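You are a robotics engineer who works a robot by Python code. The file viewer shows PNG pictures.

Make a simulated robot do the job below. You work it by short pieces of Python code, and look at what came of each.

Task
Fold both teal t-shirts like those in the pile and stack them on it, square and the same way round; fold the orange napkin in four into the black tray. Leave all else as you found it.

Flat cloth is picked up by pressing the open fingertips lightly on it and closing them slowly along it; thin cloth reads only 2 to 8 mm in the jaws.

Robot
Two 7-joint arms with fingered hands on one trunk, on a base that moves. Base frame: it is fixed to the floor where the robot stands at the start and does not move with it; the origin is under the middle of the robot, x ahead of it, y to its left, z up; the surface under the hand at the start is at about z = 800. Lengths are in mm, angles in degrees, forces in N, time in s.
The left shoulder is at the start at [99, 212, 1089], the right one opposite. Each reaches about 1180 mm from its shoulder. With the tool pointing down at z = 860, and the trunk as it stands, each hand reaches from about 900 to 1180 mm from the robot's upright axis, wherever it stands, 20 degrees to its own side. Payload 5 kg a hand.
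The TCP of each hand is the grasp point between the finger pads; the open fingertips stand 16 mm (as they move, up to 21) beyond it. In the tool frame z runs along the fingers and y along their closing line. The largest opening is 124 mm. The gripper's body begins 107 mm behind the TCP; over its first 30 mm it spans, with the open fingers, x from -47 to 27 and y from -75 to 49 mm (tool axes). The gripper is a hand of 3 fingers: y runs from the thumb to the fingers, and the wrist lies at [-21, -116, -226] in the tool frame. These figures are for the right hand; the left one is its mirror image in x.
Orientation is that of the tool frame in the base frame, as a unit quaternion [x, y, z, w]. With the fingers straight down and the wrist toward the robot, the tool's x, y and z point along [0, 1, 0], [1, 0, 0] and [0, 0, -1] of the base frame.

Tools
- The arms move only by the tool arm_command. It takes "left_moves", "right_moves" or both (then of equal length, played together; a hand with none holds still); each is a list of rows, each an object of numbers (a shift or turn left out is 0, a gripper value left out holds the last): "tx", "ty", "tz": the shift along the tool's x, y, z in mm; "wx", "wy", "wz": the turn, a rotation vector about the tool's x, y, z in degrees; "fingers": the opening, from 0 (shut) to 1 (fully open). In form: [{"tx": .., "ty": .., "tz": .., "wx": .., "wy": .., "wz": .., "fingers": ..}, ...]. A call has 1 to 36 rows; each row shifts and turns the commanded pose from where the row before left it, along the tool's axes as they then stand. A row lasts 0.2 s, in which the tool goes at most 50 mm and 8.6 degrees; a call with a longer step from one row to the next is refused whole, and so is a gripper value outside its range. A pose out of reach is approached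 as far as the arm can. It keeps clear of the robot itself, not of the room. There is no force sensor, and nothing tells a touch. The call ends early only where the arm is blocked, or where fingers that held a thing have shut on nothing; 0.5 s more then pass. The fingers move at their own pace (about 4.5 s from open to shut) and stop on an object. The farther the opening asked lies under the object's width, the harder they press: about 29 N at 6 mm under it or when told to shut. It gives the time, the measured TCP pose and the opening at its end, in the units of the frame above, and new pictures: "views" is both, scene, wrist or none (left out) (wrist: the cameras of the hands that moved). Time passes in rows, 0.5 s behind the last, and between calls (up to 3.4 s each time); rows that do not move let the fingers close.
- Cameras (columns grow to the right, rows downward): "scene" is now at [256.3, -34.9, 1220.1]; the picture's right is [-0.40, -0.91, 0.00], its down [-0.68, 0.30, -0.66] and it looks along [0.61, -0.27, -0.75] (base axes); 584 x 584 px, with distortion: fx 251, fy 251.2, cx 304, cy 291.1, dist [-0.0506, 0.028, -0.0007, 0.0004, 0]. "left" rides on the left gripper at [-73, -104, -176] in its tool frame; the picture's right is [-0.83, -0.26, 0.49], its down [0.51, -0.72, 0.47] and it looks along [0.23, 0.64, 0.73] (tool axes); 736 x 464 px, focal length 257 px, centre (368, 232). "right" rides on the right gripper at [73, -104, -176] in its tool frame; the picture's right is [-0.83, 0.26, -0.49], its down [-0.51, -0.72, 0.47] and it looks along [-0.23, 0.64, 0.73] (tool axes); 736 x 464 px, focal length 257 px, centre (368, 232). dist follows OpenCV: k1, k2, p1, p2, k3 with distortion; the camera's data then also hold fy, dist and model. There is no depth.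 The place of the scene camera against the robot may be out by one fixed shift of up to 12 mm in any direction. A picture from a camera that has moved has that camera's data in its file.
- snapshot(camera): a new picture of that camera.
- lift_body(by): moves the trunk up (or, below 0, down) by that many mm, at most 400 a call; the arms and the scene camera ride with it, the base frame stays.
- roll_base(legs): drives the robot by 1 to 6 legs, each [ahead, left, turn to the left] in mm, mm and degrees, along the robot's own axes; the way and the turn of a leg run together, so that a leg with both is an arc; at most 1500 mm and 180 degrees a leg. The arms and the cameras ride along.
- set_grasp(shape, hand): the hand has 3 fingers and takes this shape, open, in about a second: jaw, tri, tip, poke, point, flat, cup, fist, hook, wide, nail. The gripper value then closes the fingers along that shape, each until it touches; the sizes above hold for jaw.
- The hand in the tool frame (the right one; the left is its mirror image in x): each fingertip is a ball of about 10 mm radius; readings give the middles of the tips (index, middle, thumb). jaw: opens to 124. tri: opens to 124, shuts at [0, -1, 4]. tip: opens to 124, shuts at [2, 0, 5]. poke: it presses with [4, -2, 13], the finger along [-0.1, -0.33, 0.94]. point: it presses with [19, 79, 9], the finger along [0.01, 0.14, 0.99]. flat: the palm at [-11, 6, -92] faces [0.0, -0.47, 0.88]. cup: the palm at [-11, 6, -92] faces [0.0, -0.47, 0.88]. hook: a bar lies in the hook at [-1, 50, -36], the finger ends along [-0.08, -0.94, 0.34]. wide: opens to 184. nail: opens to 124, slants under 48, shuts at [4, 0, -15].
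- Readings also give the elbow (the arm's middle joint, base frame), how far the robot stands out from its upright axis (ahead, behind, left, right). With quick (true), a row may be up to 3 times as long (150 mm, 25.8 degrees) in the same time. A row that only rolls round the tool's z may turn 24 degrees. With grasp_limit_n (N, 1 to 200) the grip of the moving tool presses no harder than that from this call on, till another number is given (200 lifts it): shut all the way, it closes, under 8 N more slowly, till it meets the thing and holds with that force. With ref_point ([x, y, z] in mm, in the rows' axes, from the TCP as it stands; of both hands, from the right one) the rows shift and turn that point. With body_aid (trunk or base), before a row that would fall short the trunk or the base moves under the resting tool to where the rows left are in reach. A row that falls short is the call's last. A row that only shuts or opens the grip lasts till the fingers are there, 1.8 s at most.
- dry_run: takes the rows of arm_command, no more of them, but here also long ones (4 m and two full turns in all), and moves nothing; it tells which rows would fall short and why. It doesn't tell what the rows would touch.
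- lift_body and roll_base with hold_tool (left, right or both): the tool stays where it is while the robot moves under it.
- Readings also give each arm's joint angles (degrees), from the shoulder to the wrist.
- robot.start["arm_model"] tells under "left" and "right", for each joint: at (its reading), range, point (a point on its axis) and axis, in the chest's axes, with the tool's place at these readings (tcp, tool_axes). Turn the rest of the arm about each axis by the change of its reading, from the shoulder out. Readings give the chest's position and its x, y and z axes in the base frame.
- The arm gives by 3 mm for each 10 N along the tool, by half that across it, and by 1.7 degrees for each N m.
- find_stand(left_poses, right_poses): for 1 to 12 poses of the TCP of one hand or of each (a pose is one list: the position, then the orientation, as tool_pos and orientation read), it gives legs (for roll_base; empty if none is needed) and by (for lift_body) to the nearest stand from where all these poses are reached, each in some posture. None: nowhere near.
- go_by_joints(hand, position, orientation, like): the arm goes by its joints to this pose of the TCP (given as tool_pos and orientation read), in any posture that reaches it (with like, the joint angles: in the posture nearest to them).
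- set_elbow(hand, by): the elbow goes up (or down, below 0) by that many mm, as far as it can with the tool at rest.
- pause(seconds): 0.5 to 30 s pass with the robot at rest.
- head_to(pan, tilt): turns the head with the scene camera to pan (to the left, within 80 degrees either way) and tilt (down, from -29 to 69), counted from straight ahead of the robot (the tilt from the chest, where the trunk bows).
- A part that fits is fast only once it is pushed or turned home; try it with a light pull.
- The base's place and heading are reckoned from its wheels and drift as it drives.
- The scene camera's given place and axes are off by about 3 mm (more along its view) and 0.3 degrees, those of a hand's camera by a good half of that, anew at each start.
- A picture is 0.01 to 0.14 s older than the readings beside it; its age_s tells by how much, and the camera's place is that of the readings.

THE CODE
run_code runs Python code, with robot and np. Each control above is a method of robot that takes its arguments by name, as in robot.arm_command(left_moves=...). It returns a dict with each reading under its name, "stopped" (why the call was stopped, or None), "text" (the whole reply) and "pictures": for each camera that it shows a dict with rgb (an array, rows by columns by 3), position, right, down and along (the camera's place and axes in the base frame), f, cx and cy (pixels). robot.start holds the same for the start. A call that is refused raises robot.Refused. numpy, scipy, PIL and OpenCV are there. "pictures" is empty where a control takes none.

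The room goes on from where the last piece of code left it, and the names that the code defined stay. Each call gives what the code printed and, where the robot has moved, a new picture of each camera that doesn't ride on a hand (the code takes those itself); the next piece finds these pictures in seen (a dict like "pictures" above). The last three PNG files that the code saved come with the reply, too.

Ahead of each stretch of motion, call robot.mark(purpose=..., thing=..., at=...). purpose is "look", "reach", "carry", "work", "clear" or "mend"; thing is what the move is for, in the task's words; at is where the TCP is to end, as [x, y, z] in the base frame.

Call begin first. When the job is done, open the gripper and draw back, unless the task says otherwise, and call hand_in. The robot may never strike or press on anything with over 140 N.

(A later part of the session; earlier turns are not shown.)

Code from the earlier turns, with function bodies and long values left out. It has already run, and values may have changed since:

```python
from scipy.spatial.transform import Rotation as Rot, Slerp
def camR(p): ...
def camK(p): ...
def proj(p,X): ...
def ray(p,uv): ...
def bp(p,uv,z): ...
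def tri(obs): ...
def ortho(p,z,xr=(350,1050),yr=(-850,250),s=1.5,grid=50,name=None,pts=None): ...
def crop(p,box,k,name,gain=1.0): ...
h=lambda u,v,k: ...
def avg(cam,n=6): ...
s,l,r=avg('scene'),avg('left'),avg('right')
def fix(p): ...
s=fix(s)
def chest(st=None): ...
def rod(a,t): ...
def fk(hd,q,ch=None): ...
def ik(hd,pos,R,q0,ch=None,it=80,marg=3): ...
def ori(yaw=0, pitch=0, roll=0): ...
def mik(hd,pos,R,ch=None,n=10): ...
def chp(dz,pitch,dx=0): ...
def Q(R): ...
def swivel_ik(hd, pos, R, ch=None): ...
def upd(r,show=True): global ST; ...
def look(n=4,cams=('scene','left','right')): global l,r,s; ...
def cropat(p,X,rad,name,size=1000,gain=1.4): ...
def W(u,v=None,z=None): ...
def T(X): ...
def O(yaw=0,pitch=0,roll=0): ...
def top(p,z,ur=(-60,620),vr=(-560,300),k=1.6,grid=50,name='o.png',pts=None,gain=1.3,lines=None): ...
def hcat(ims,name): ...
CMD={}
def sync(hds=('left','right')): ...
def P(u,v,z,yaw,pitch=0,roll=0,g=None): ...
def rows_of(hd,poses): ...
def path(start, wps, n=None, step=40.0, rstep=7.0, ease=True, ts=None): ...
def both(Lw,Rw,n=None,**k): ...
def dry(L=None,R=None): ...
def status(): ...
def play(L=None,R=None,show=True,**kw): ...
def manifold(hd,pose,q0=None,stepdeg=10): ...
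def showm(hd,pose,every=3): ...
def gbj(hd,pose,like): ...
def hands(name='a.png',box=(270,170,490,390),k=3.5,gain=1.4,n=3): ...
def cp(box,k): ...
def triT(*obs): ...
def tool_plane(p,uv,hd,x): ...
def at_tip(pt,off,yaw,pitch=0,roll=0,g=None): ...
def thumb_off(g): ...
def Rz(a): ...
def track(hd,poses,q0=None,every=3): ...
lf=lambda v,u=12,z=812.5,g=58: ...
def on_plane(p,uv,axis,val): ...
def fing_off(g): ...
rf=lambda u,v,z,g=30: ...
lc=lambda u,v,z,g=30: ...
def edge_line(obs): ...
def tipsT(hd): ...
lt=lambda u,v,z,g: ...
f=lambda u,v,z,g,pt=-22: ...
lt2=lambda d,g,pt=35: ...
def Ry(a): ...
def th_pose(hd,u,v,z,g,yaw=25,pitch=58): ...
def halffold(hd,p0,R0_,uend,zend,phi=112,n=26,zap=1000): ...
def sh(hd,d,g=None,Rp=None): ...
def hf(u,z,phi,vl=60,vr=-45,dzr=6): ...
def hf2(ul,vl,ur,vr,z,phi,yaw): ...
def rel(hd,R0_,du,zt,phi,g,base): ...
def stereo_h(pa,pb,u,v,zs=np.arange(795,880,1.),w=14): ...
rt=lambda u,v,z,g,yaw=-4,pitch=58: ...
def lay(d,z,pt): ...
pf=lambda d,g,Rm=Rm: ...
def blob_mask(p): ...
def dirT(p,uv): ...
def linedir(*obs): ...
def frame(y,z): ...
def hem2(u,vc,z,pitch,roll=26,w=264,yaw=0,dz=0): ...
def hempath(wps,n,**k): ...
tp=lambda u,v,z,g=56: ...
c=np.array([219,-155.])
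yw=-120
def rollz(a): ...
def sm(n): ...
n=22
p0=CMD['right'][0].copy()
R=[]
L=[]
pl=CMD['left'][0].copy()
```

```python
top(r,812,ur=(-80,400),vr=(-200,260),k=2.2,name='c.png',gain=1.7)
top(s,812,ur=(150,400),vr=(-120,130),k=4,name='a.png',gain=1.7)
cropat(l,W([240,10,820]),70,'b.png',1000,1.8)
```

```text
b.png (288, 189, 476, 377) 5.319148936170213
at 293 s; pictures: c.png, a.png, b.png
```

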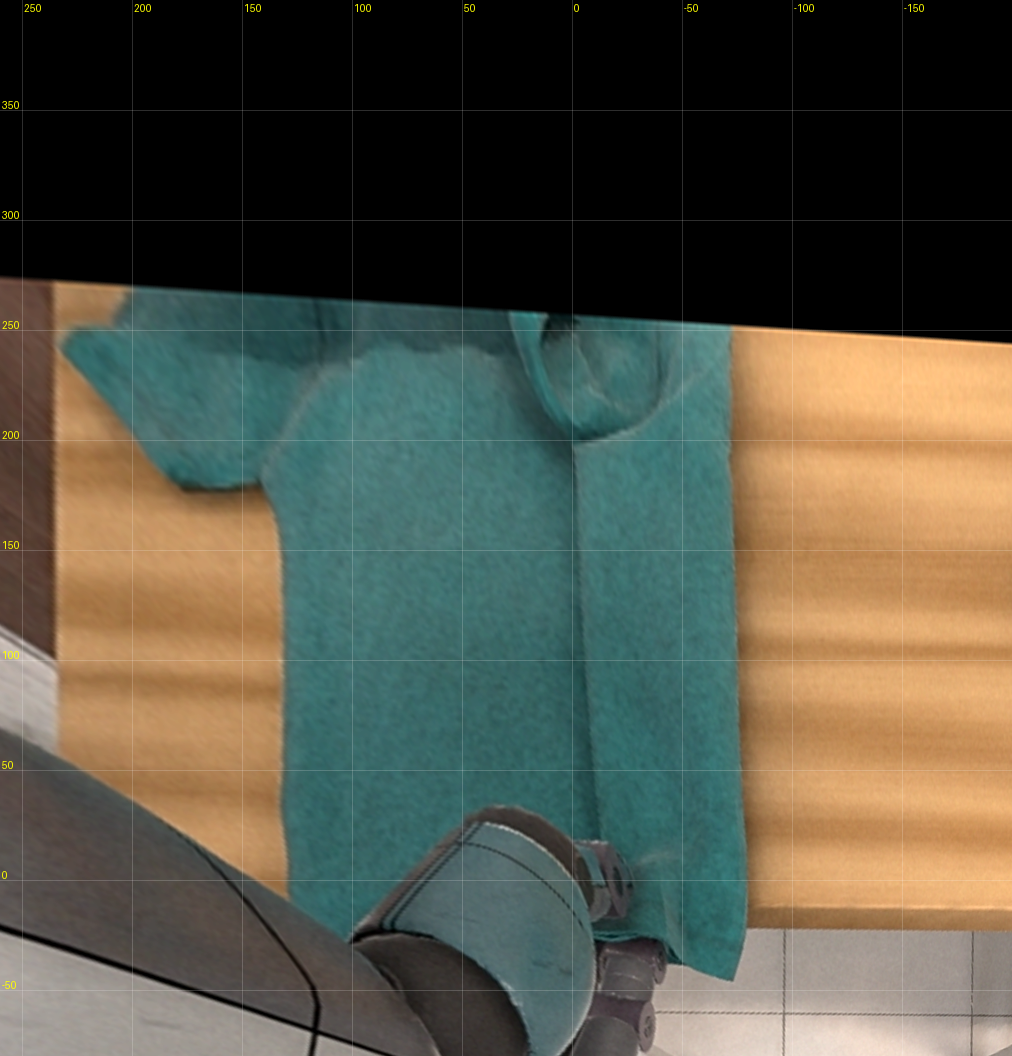

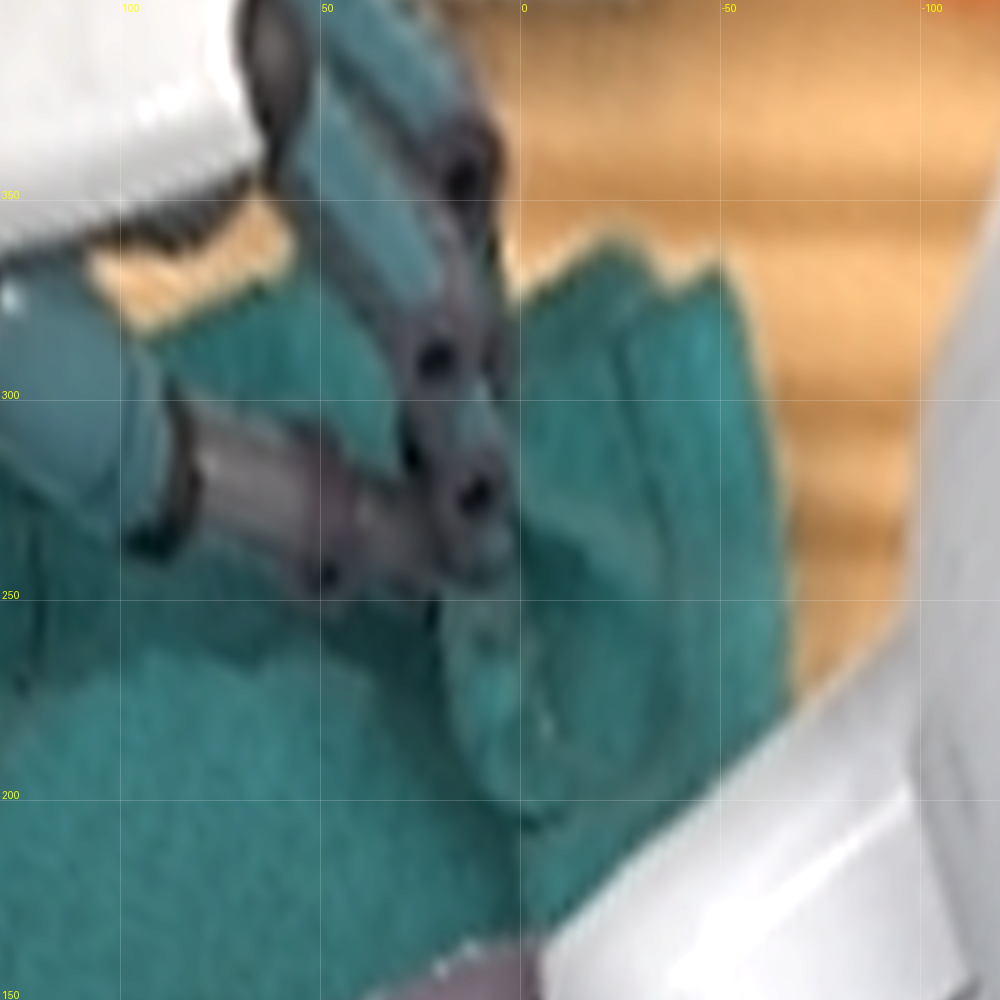

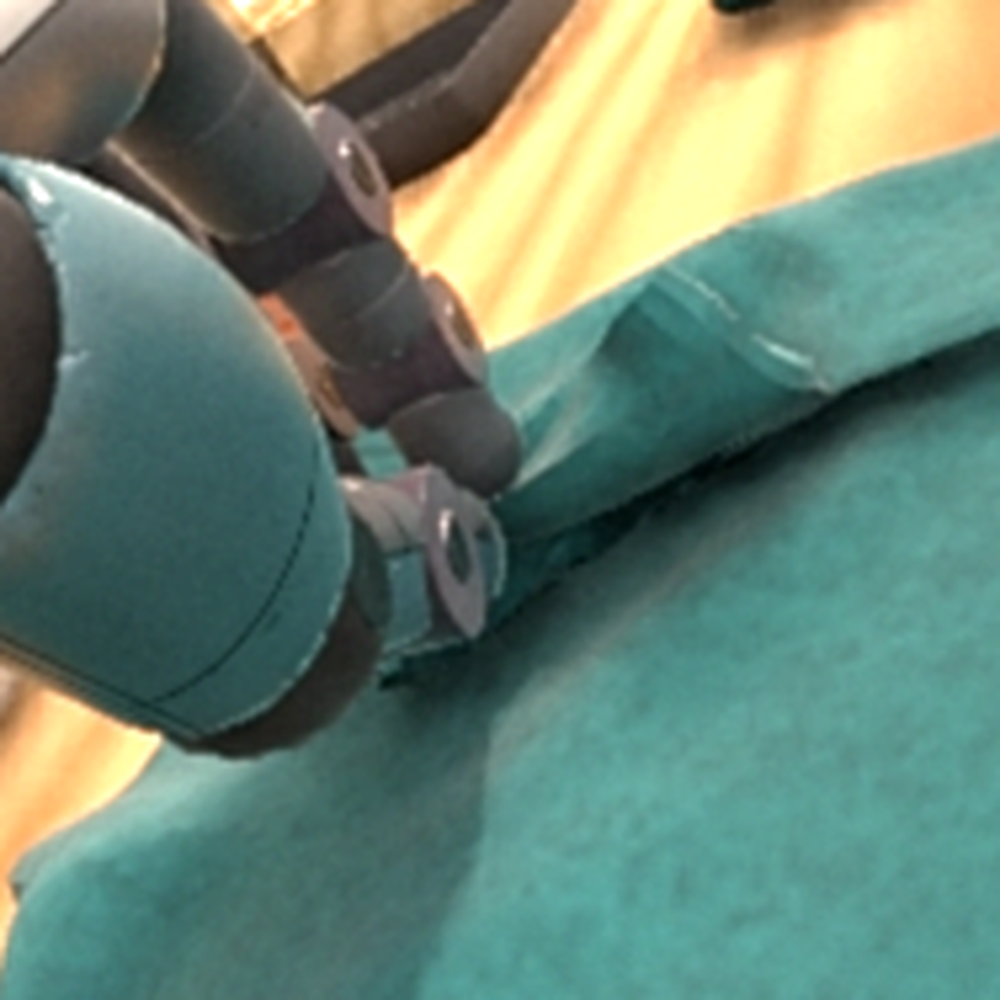

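```python
p,Rm,_=CMD['right']
R=[(p+np.array([0,-2,0])-Rm[:,1]*g/2*0.85,Rm,g) for g in (10,22,26)]
q=R[-1];R+=path(q,[(q[0]+np.array([-42,0,6]),Rm,26),(np.array([-35,-70,905.]),ori(150,-45,5),30),P(70,-130,945,115,-20,5,g=32)],n=14)
p,Rm,_=CMD['left']
L=[(p+np.array([0,-5,-2]),Rm,0)]+[(p+np.array([0,-5,-2])+Rm[:,1]*g/2*0.3,Rm,g) for g in (12,26,32)]
q=L[-1];L+=path(q,[(q[0]+np.array([0,22,26]),Rm,32),P(240,75,890,-80,25,0,g=32)],n=8)
L+=[L[-1]]*(len(R)-len(L))
track('right',R,every=4);dry(L,R)
robot.mark(purpose='clear',thing='second teal t-shirt, right side folded',at=W(R[-1][0]).round().tolist())
play(L,R)
look(4)
top(s,808,ur=(-80,400),vr=(-200,260),k=2.2,name='a.png',gain=1.5)
top(l,812,ur=(100,400),vr=(-120,200),k=3.2,name='b.png',gain=1.4)
crop(r,(0,0,736,464),1.5,'c.png',1.8)
```

```text
0 True [126, 26, -125, 131, 52, -63, -49] m 13 elb [ -57. -398. 1278.] wr [-132.  -21. 1057.]
4 True [120, 29, -119, 136, 50, -72, -49] m 8 elb [ -64. -418. 1236.] wr [-169.  -22. 1069.]
8 True [123, 30, -109, 127, 79, -82, -49] m 16 elb [ -67. -423. 1264.] wr [ -85.    3. 1142.]
12 True [121, 39, -100, 117, 94, -80, -51] m 26 elb [-105. -487. 1251.] wr [  20.  -67. 1186.]
16 True [117, 43, -94, 104, 105, -79, -53] m 35 elb [-122. -511. 1228.] wr [ 121. -142. 1194.]
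left_moves 17 max 14.2 2.7
right_moves 17 max 24.3 6.0
every row is in reach
left fingertips at the last pose, as now bent (base frame): [[645.0, -93.0, 891.0], [670.0, -90.0, 891.0], [654.0, -78.0, 888.0]]
right fingertips at the last pose, as now bent (base frame): [[457.0, -272.0, 941.0], [479.0, -259.0, 937.0], [474.0, -275.0, 946.0]]
t 297.2
  left [240.   74.5 890.9] err [-0.  -0.5  0.9] [-0.2  0.1 -0.2] gap 30.0 tips [[-7.6, 25.7, 5.2], [14.9, 25.1, 5.3], [0.2, -27.3, 3.7]] q [86.0, 40.0, -61.0, 80.0, 117.0, -54.0, -64.0] elb [-159.  492. 1040.]
  right [  69.6 -130.6  945.1] err [-0.4 -0.6  0.1] [0.2 0.4 0. ] gap 30.7 tips [[9.4, 26.2, 4.9], [-15.6, 24.1, 5.3], [-0.2, -25.7, 4.0]] q [131.0, 40.0, -112.0, 104.0, 115.0, -69.0, -58.0] elb [-118. -498. 1308.]
at 297 s; pictures: scene, a.png, b.png, c.png
```

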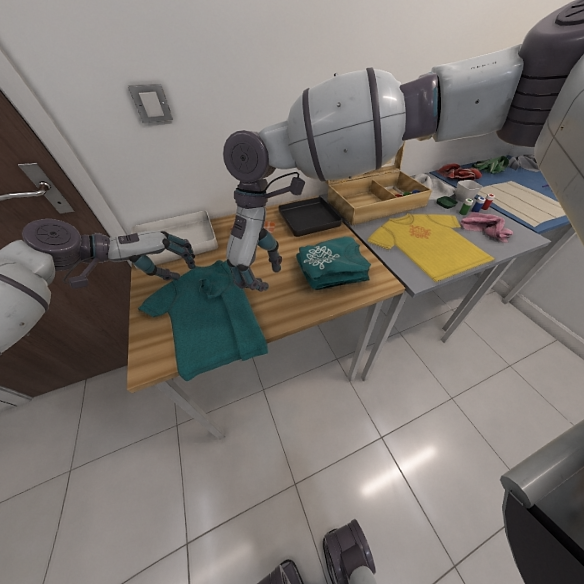

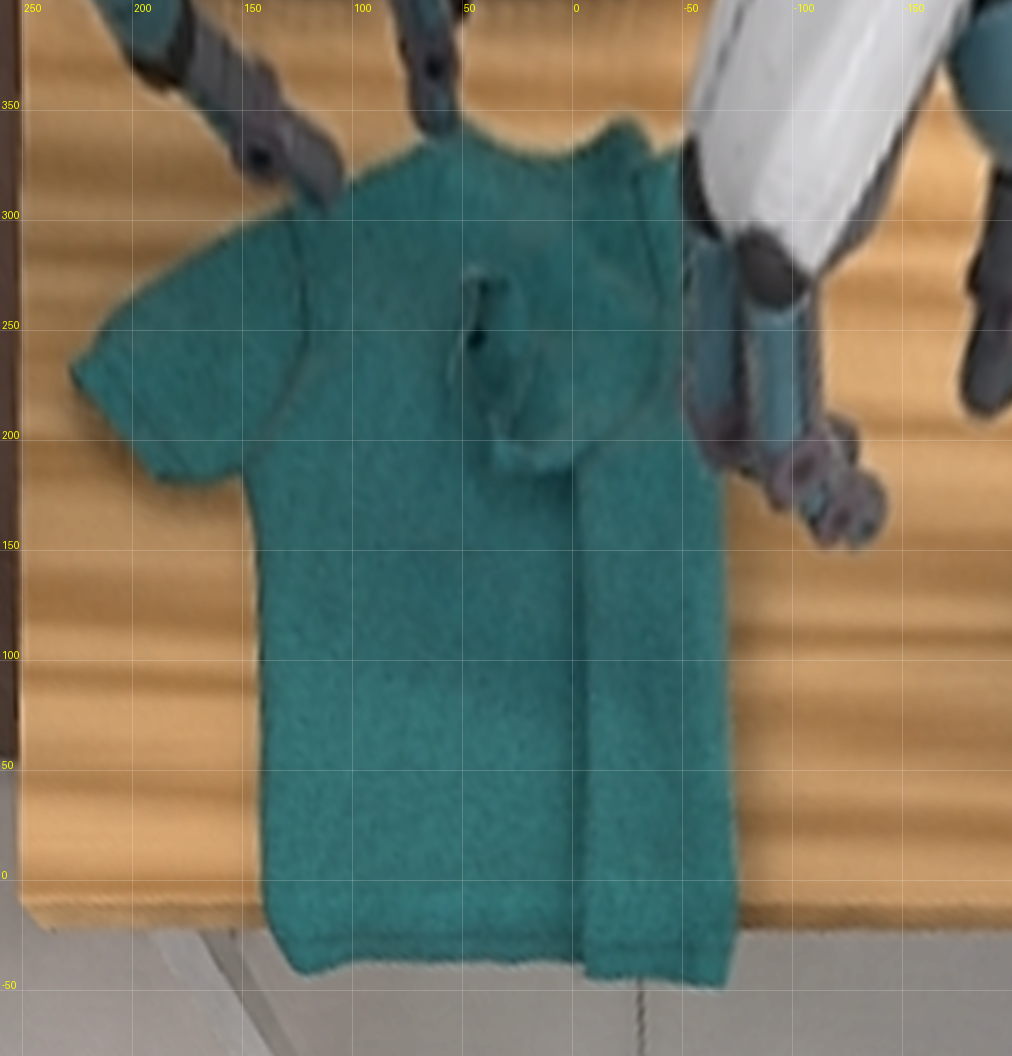

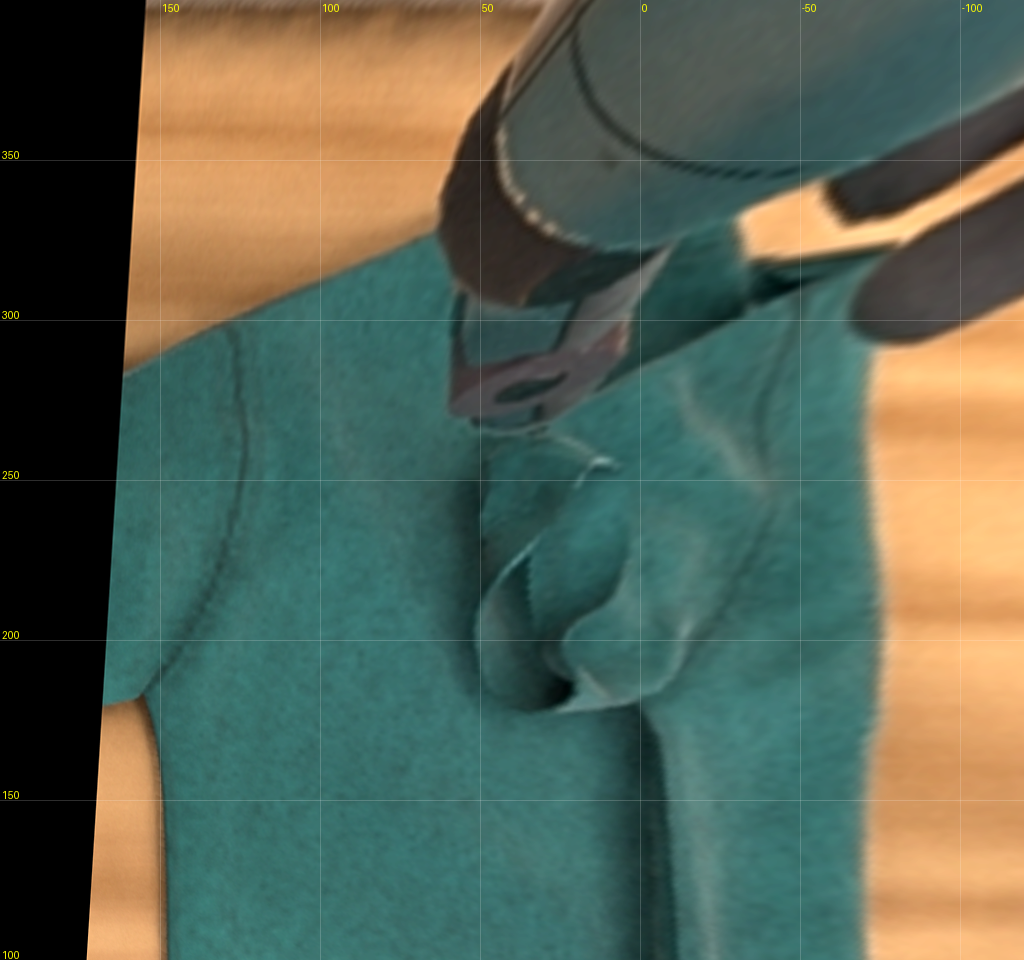

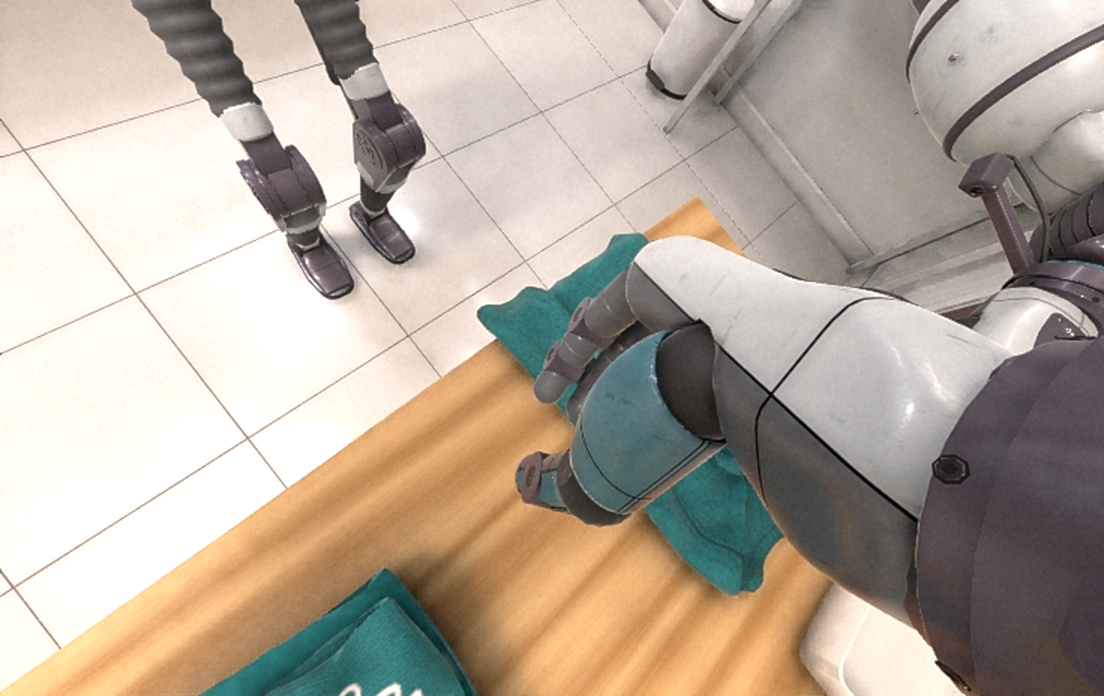

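```python
def pv(p,u,v,z): return (p,proj(p,W([u,v,z])))
b1=cropat(l,W([230,35,820]),70,'b.png',1000,1.8)
b2=cropat(s,W([230,35,820]),70,'a.png',900,2.0)
print(triT(pv(s,272,35,808),pv(l,255,10,812)))
print(triT(pv(s,190,34,808),pv(l,180,18,812)))
```

```text
b.png (341, 224, 493, 376) 6.578947368421052
a.png (178, 259, 230, 311) 17.307692307692307
(array([243.7,  32.2, 832.4]), [0.2, 0.7])
(array([176.6,  31.7, 823.4]), [0.5, 1.4])
at 297 s; pictures: b.png, a.png
```

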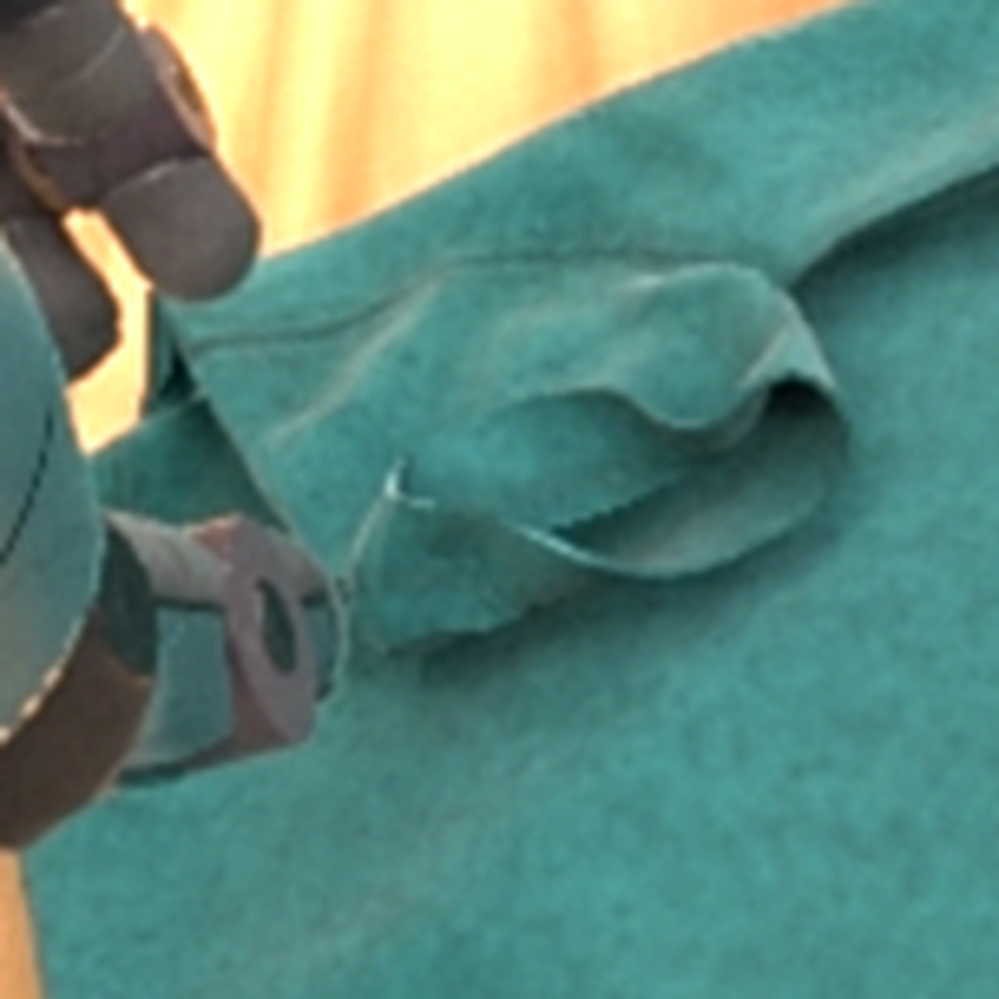

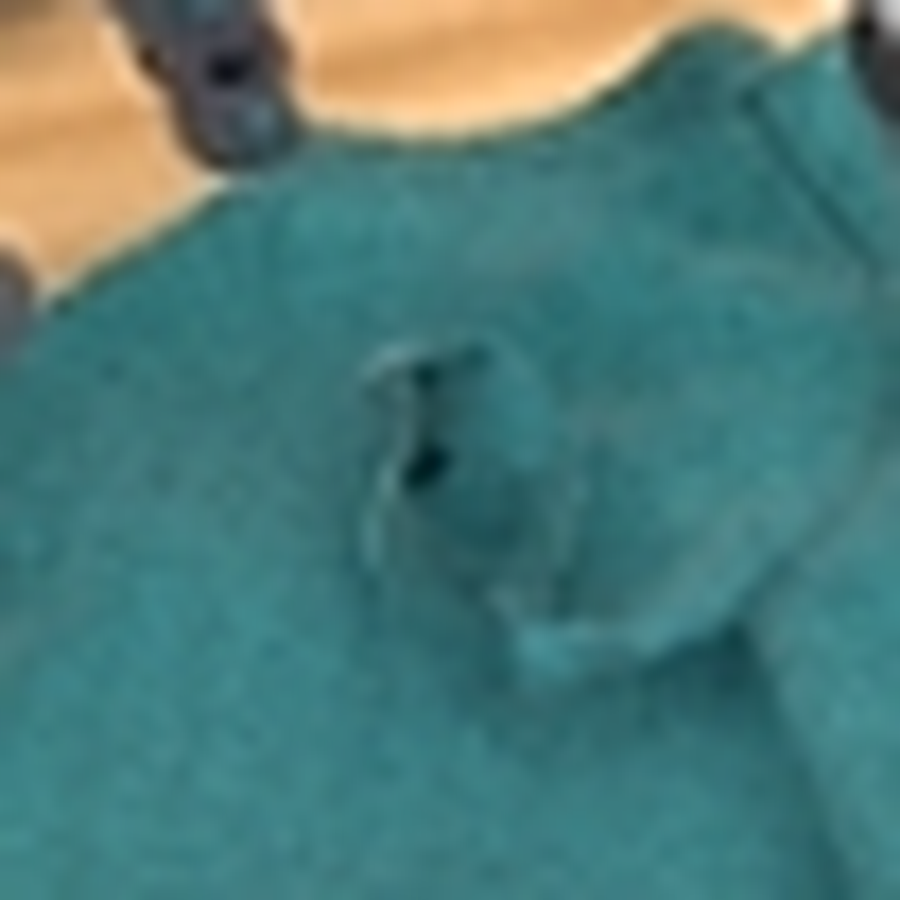

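```python
robot.mark(purpose='work',thing='right cuff of the second teal t-shirt: lay it flat',at=W([234,66,825]).round().tolist())
c=(232,40)
L=path(CMD['left'],[P(233,42,858,-80,10,g=32),P(*c,826,-80,5,g=32)],n=7)+[P(*c,826,-80,5,g=g) for g in (22,12,4,0,0)]
play(L,None,grasp_limit_n=18)
L=path(CMD['left'],[P(233,53,829,-78,22,g=0),P(233,66,825,-76,42,g=0)],n=7)
dry(L);play(L,None,grasp_limit_n=18)
look(4)
top(s,808,ur=(100,400),vr=(-120,200),k=3.2,name='a.png',gain=1.7)
cropat(l,W([230,45,820]),70,'b.png',1000,1.8)
```

```text
t 301.1
  left [232.1  39.4 827.2] err [ 0.1 -0.6  1.2] [ 0.1 -0.2 -0.2] gap 10.6 tips [[-8.2, 10.6, 2.5], [14.9, 10.0, 1.9], [0.5, -6.8, -0.3]] q [94.0, 34.0, -74.0, 80.0, 99.0, -56.0, -47.0] elb [-116.  452. 1071.]
  right [  69.3 -130.1  945.4] err [-0.7 -0.1  0.4] [0.  0.1 0.2] gap 30.7 tips [[9.4, 26.2, 4.9], [-15.6, 24.1, 5.3], [-0.2, -25.7, 4.0]] q [131.0, 40.0, -112.0, 104.0, 114.0, -68.0, -58.0] elb [-118. -497. 1309.]
left_moves 7 max 5.0 6.6
every row is in reach
left fingertips at the last pose, as now bent (base frame): [[639.0, -101.0, 831.0], [662.0, -96.0, 831.0], [645.0, -85.0, 821.0]]
t 303.2
  left [232.4  66.  826.4] err [-0.6 -0.   1.4] [ 0.3 -0.1  0.1] gap 7.8 tips [[-9.1, 11.7, 4.8], [16.2, 8.5, 2.7], [0.5, -6.4, 0.4]] q [70.0, 36.0, -49.0, 77.0, 129.0, -50.0, -83.0] elb [-211.  474.  951.]
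  right [  69.2 -130.1  945.5] err [-0.8 -0.1  0.5] [0.  0.1 0.2] gap 30.7 tips [[9.4, 26.2, 4.9], [-15.6, 24.1, 5.3], [-0.2, -25.7, 4.0]] q [131.0, 40.0, -112.0, 104.0, 114.0, -69.0, -58.0] elb [-118. -498. 1309.]
b.png (289, 186, 473, 370) 5.434782608695652
at 303 s; pictures: scene, a.png, b.png
```

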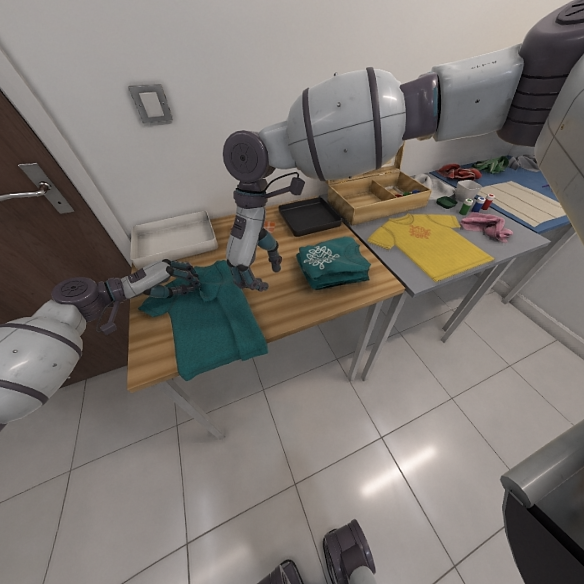

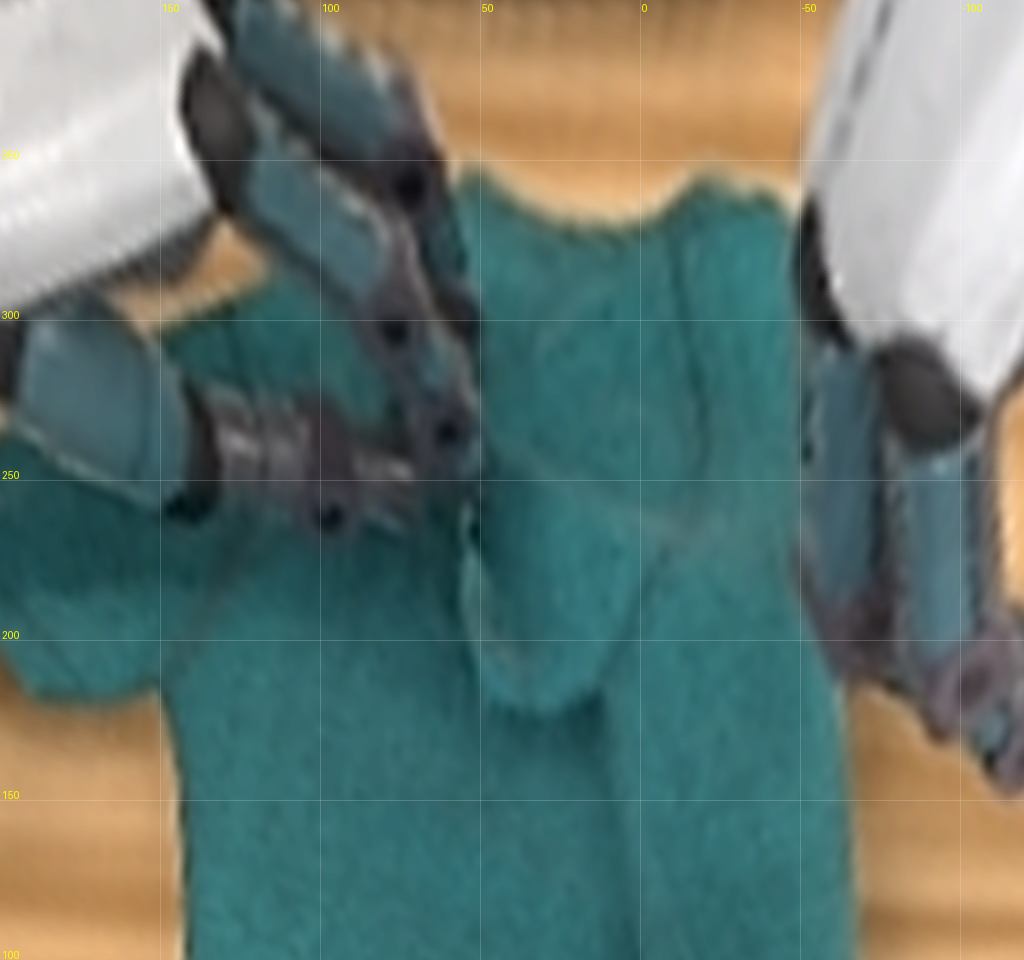

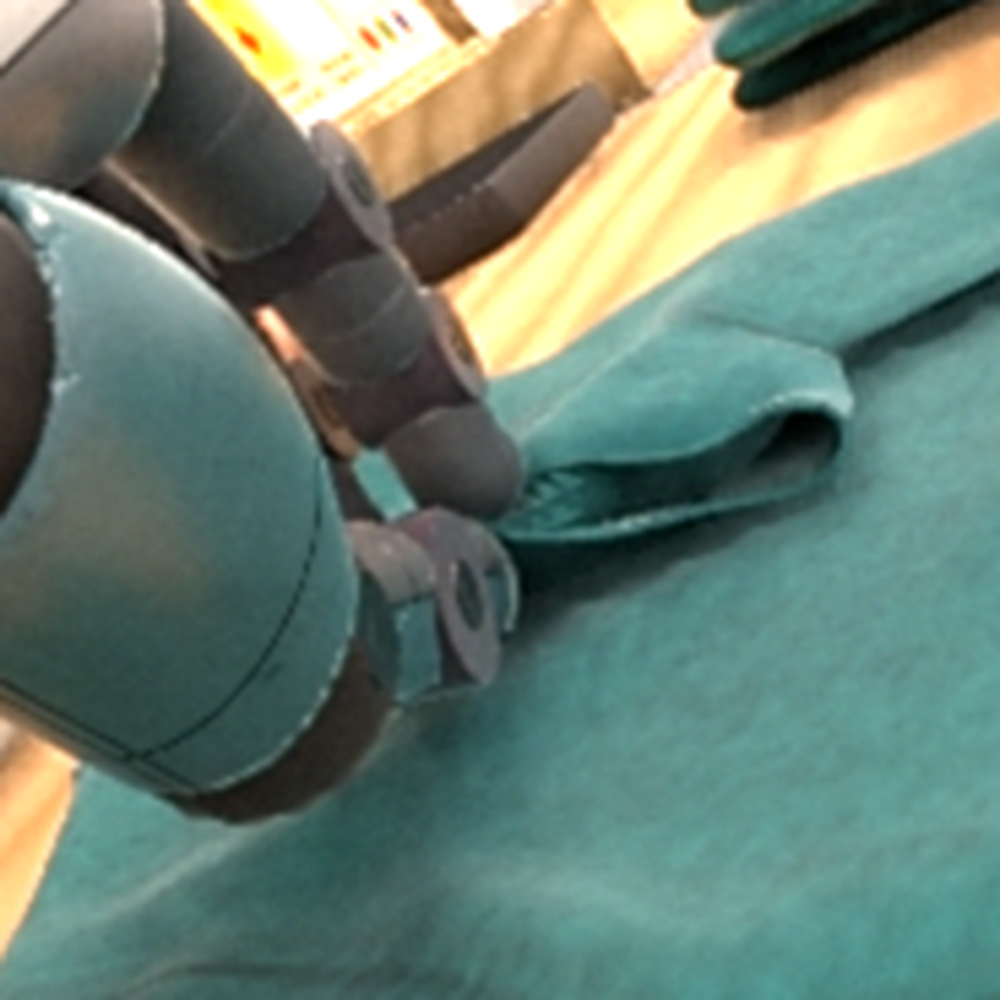

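```python
L=path(CMD['left'],[P(234,42,825,-76,45,g=0)],n=4)
play(L,None,grasp_limit_n=18)
look(4)
top(s,808,ur=(100,400),vr=(-120,200),k=3.2,name='a.png',gain=1.7)
cropat(l,W([230,25,820]),90,'b.png',1000,1.8)
top(r,812,ur=(-80,400),vr=(-200,260),k=2.2,name='c.png',gain=1.7)
```

```text
t 304.4
  left [233.6  41.7 825.7] err [-0.4 -0.3  0.7] [0.3 0.1 0.1] gap 7.8 tips [[-9.1, 11.7, 4.8], [16.2, 8.5, 2.7], [0.5, -6.4, 0.4]] q [69.0, 34.0, -48.0, 76.0, 131.0, -49.0, -85.0] elb [-209.  458.  941.]
  right [  69.2 -130.1  945.4] err [-0.8 -0.1  0.4] [0.  0.1 0.2] gap 30.7 tips [[9.4, 26.2, 4.9], [-15.6, 24.1, 5.3], [-0.2, -25.7, 4.0]] q [131.0, 40.0, -113.0, 104.0, 114.0, -68.0, -58.0] elb [-118. -497. 1309.]
b.png (260, 161, 500, 401) 4.166666666666667
at 305 s; pictures: scene, a.png, b.png, c.png
```

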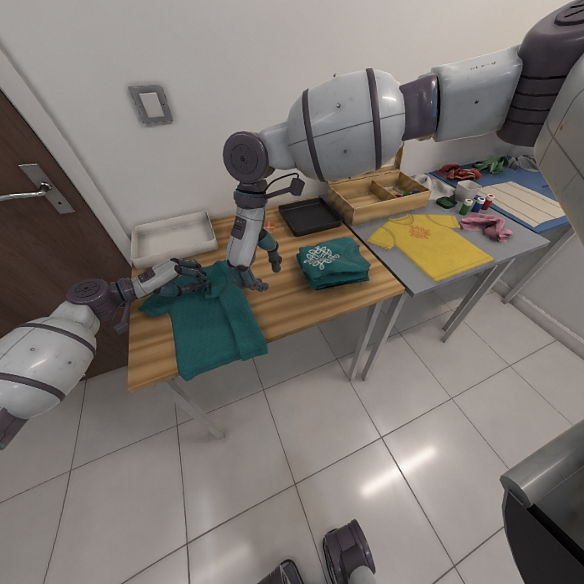

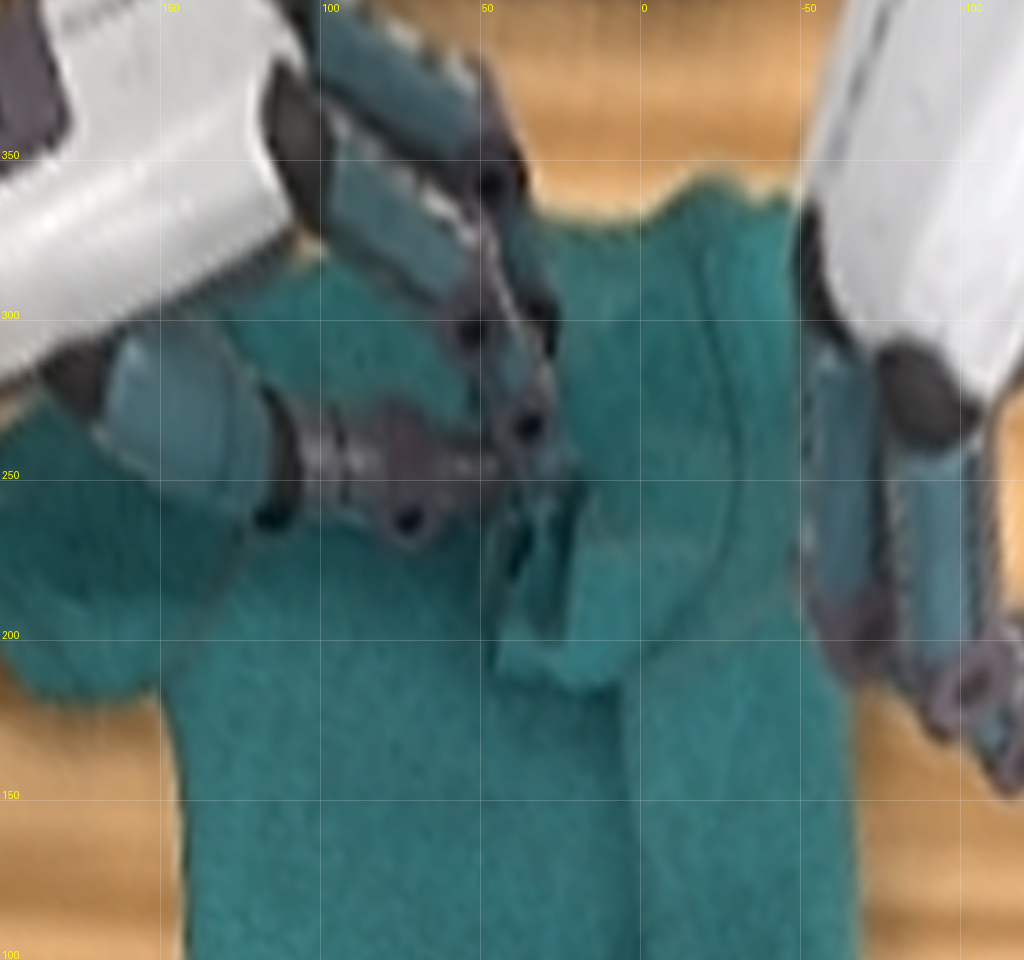

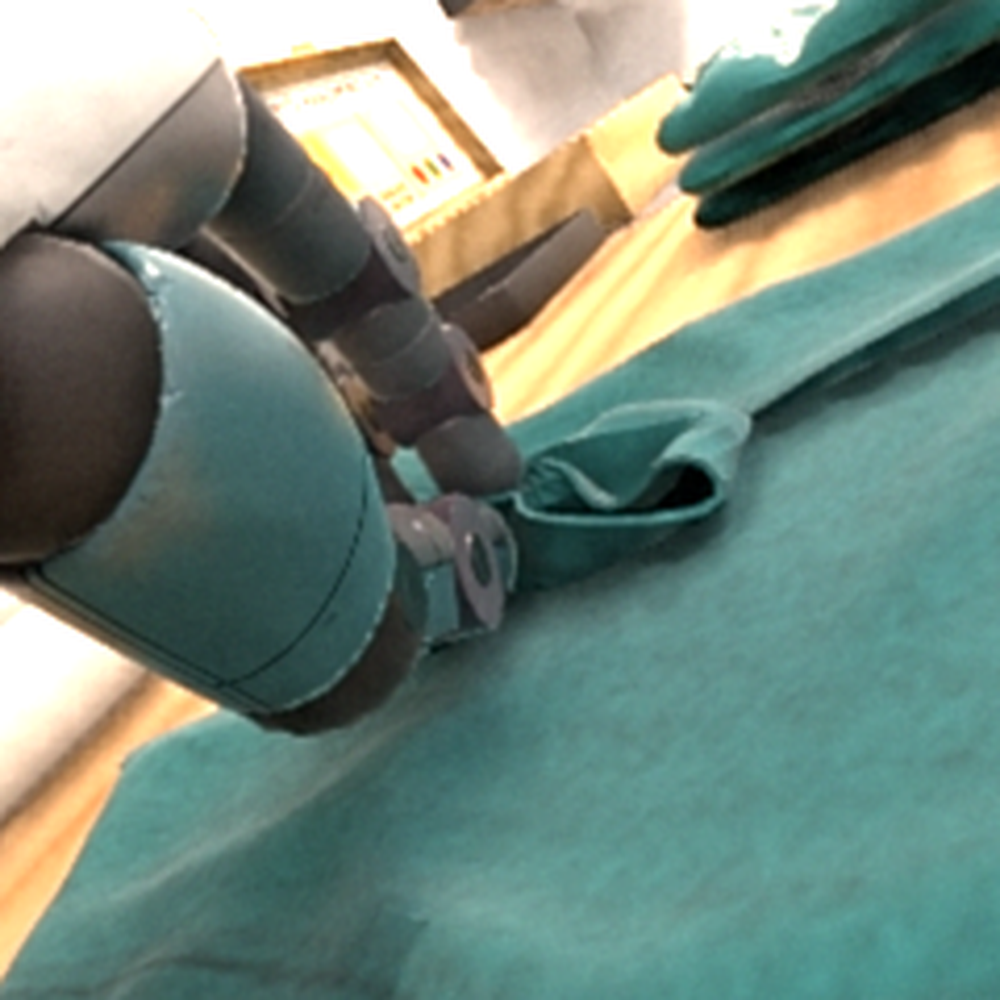

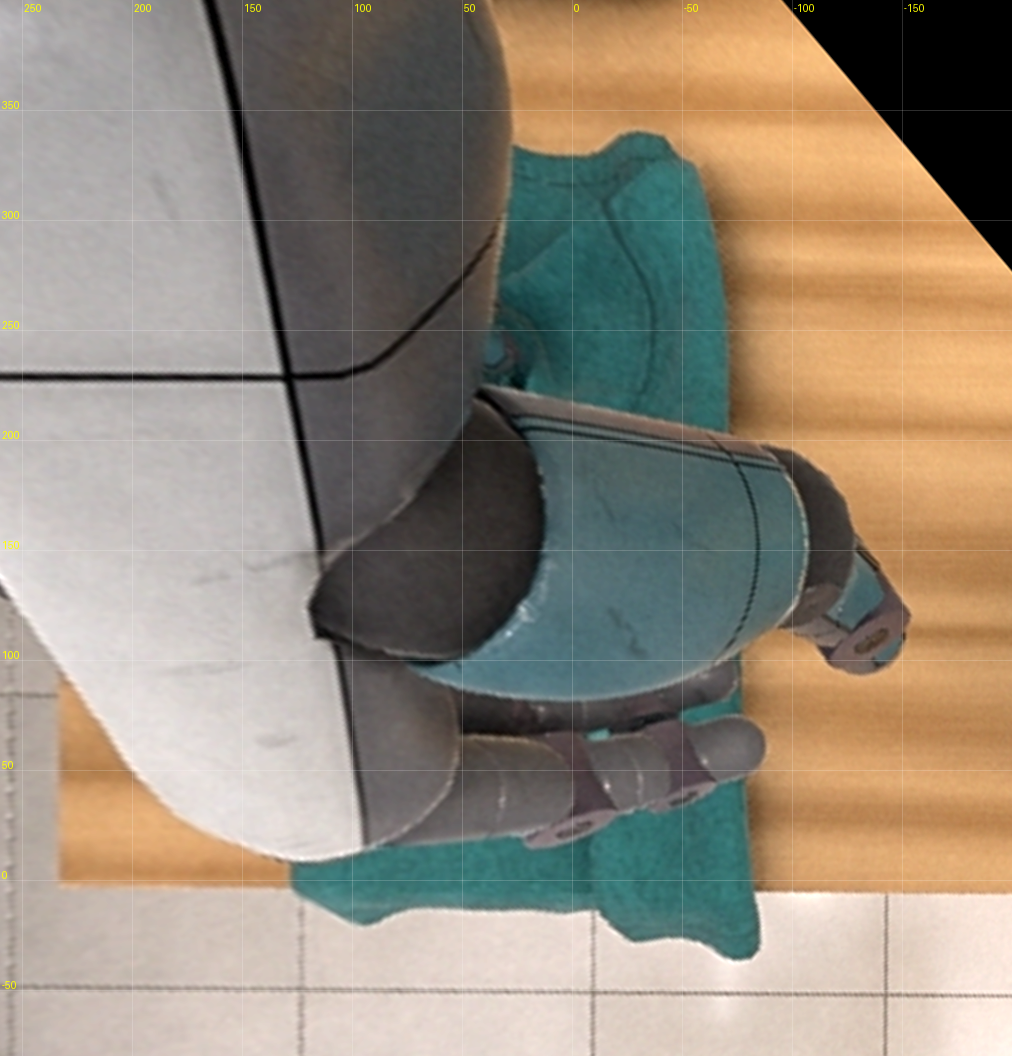

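```python
q=P(234,54,825,-76,45,g=0);L=path(CMD['left'],[q],n=2)
L+=[(q[0]+q[1][:,1]*g/2*0.8,q[1],g) for g in (14,24)]
q=L[-1]
L+=path(q,[(q[0]+np.array([0,38,10]),q[1],26),P(170,170,905,-60,45,0,g=40),P(10,180,880,-25,52,0,g=50),lt(-62,135,800,52)],n=20)
R=[CMD['right']]*9+path(CMD['right'],[P(170,-20,935,112,-8,2,g=32),P(222,150,880,115,0,0,g=32)],n=15)
track('left',L,every=6);track('right',R,every=6);dry(L,R)
print([int(np.linalg.norm(a[0]-b[0])) for a,b in zip(L,R)])
```

```text
0 True [68, 34, -46, 75, 130, -50, -85] m 33 elb [-212.  457.  936.] wr [196. 287. 903.]
6 True [64, 36, -38, 78, 125, -54, -80] m 38 elb [-235.  473.  929.] wr [187. 338. 927.]
12 True [44, 53, -27, 108, 115, -26, -62] m 35 elb [-380.  581.  951.] wr [ 14. 381. 976.]
18 True [41, 72, -54, 132, 119, 32, -65] m 12 elb [-436.  657. 1067.] wr [-187.  315.  934.]
23 True [31, 57, -60, 135, 112, 59, -81] m 9 elb [-464.  596.  948.] wr [-289.  197.  868.]
0 True [130, 41, -111, 104, 113, -70, -57] m 36 elb [-119. -499. 1300.] wr [ 121. -142. 1194.]
6 True [123, 42, -102, 104, 108, -75, -55] m 39 elb [-121. -508. 1260.] wr [ 121. -143. 1194.]
12 True [116, 36, -93, 91, 110, -76, -59] m 39 elb [ -87. -460. 1219.] wr [ 188. -115. 1186.]
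18 True [109, 21, -86, 72, 112, -75, -66] m 39 elb [ -43. -351. 1168.] wr [ 262.  -31. 1152.]
23 True [104, 9, -82, 58, 111, -75, -72] m 31 elb [ -31. -251. 1129.] wr [ 290.   54. 1105.]
left_moves 24 max 30.0 4.3
right_moves 24 max 26.0 2.1
every row is in reach
left fingertips at the last pose, as now bent (base frame): [[381.0, -13.0, 841.0], [386.0, 11.0, 840.0], [372.0, -1.0, 829.0]]
right fingertips at the last pose, as now bent (base frame): [[622.0, 17.0, 875.0], [646.0, 25.0, 875.0], [649.0, -28.0, 876.0]]
[270, 274, 270, 267, 273, 286, 298, 306, 312, 308, 290, 268, 249, 233, 222, 216, 214, 216, 223, 231, 239, 250, 264, 271]
at 305 s; pictures: scene
```

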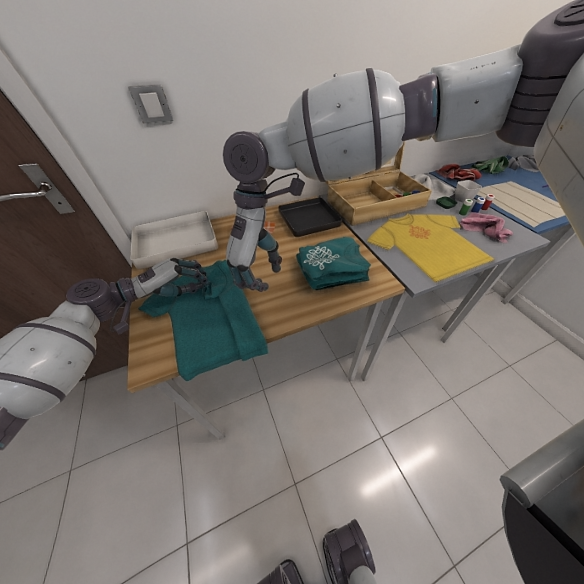

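```python
def flipL(p0,R0_,p1,n=22,h=36):
    out=[]
    for t in sm(n):
        a=np.pi*t;x=(1-np.cos(a))/2*0.5+t*0.5
        out.append((np.array([p0[0]+(p1[0]-p0[0])*t,p0[1]+(p1[1]-p0[1])*x,p0[2]+(p1[2]-p0[2])*t+h*np.sin(a)]),ori(-10+16*t,55,0)@rollz(168*t),0))
    return out
c0=lt(-19,128,797,0);F=flipL(c0[0],c0[1],(-15,30,826))
seq=L[::2]+[L[-1],lt(-16,128,762,52),c0]+F[1::2]
dry(seq);track('left',L+path(L[-1],[lt(-16,128,762,52),c0])+F,every=5)
showm('left',c0,every=4)
```

```text
left_moves 26 max 60.1 15.5
left hand would fall short: row 22, 23, 24, 25, 26 (row 22: joint 3, 5 at its end (1 is at the shoulder); short by 3.0 mm and 4.0 degrees; another posture of the arm reaches the last pose; with body_aid the robot looks for a place from which the rows are in reach)
left fingertips at the last pose, as now bent (base frame): [[391.0, -99.0, 814.0], [395.0, -123.0, 821.0], [400.0, -105.0, 831.0]]
0 True [68, 34, -46, 75, 130, -50, -85] m 33 elb [-212.  457.  936.] wr [196. 287. 903.]
5 True [66, 34, -40, 76, 126, -55, -82] m 38 elb [-222.  459.  928.] wr [198. 318. 917.]
10 True [53, 48, -29, 99, 120, -38, -67] m 43 elb [-330.  557.  945.] wr [ 79. 390. 982.]
15 True [43, 67, -42, 122, 108, 6, -50] m 22 elb [-418.  642. 1038.] wr [-91. 354. 958.]
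20 True [36, 69, -56, 135, 118, 46, -72] m 8 elb [-447.  646. 1036.] wr [-239.  275.  911.]
25 True [34, 53, -59, 127, 112, 55, -79] m 16 elb [-447.  574.  923.] wr [-245.  190.  832.]
30 True [37, 58, -61, 132, 115, 48, -94] m 12 elb [-437.  602.  962.] wr [-249.  212.  868.]
35 True [59, 65, -76, 137, 143, 36, -138] m 6 elb [-367.  628. 1035.] wr [-215.  223.  943.]
40 False [130, 44, -144, 139, 161, 45, -145] m 3 elb [-144.  531. 1282.] wr [-177.  181. 1012.]
41 False [129, 44, -144, 138, 161, 43, -151] m 3 elb [-139.  527. 1278.] wr [-175.  179. 1005.]
42 False [128, 43, -144, 137, 161, 42, -157] m 3 elb [-135.  522. 1272.] wr [-174.  177.  997.]
43 False [127, 42, -144, 137, 161, 42, -163] m 3 elb [-130.  517. 1265.] wr [-174.  175.  988.]
44 False [126, 42, -144, 136, 161, 42, -169] m 3 elb [-125.  513. 1256.] wr [-176.  172.  978.]
45 False [126, 39, -144, 134, 161, 40, -169] m 3 elb [-113.  496. 1259.] wr [-161.  164.  971.]
46 False [126, 37, -144, 131, 161, 36, -169] m 3 elb [-103.  482. 1264.] wr [-142.  157.  966.]
47 False [127, 35, -144, 128, 161, 30, -169] m 3 elb [ -95.  469. 1273.] wr [-117.  151.  965.]
48 False [129, 33, -144, 124, 161, 22, -169] m 3 elb [ -89.  457. 1286.] wr [-86. 147. 969.]
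49 False [130, 32, -144, 123, 161, 18, -169] m 3 elb [ -86.  450. 1293.] wr [-70. 144. 973.]
    [106, 41, -146, 130, 128, 103, -54] m 0 elb [-139.  511. 1126.]
    [86, 54, -122, 130, 120, 86, -65] m 14 elb [-245.  579. 1057.]
    [63, 58, -94, 130, 116, 73, -72] m 14 elb [-338.  599. 1000.]
    [38, 56, -66, 130, 113, 60, -78] m 14 elb [-429.  589.  945.]
    [17, 46, -40, 130, 111, 44, -86] m 14 elb [-534.  538.  883.]
    [4, 28, -21, 130, 116, 23, -102] m 14 elb [-637.  425.  827.]
    [0, 16, -12, 130, 136, 12, -129] m 14 elb [-678.  334.  806.]
    [-1, 10, -9, 130, 162, 9, -158] m 1 elb [-690.  291.  801.]
at 305 s; pictures: scene
```

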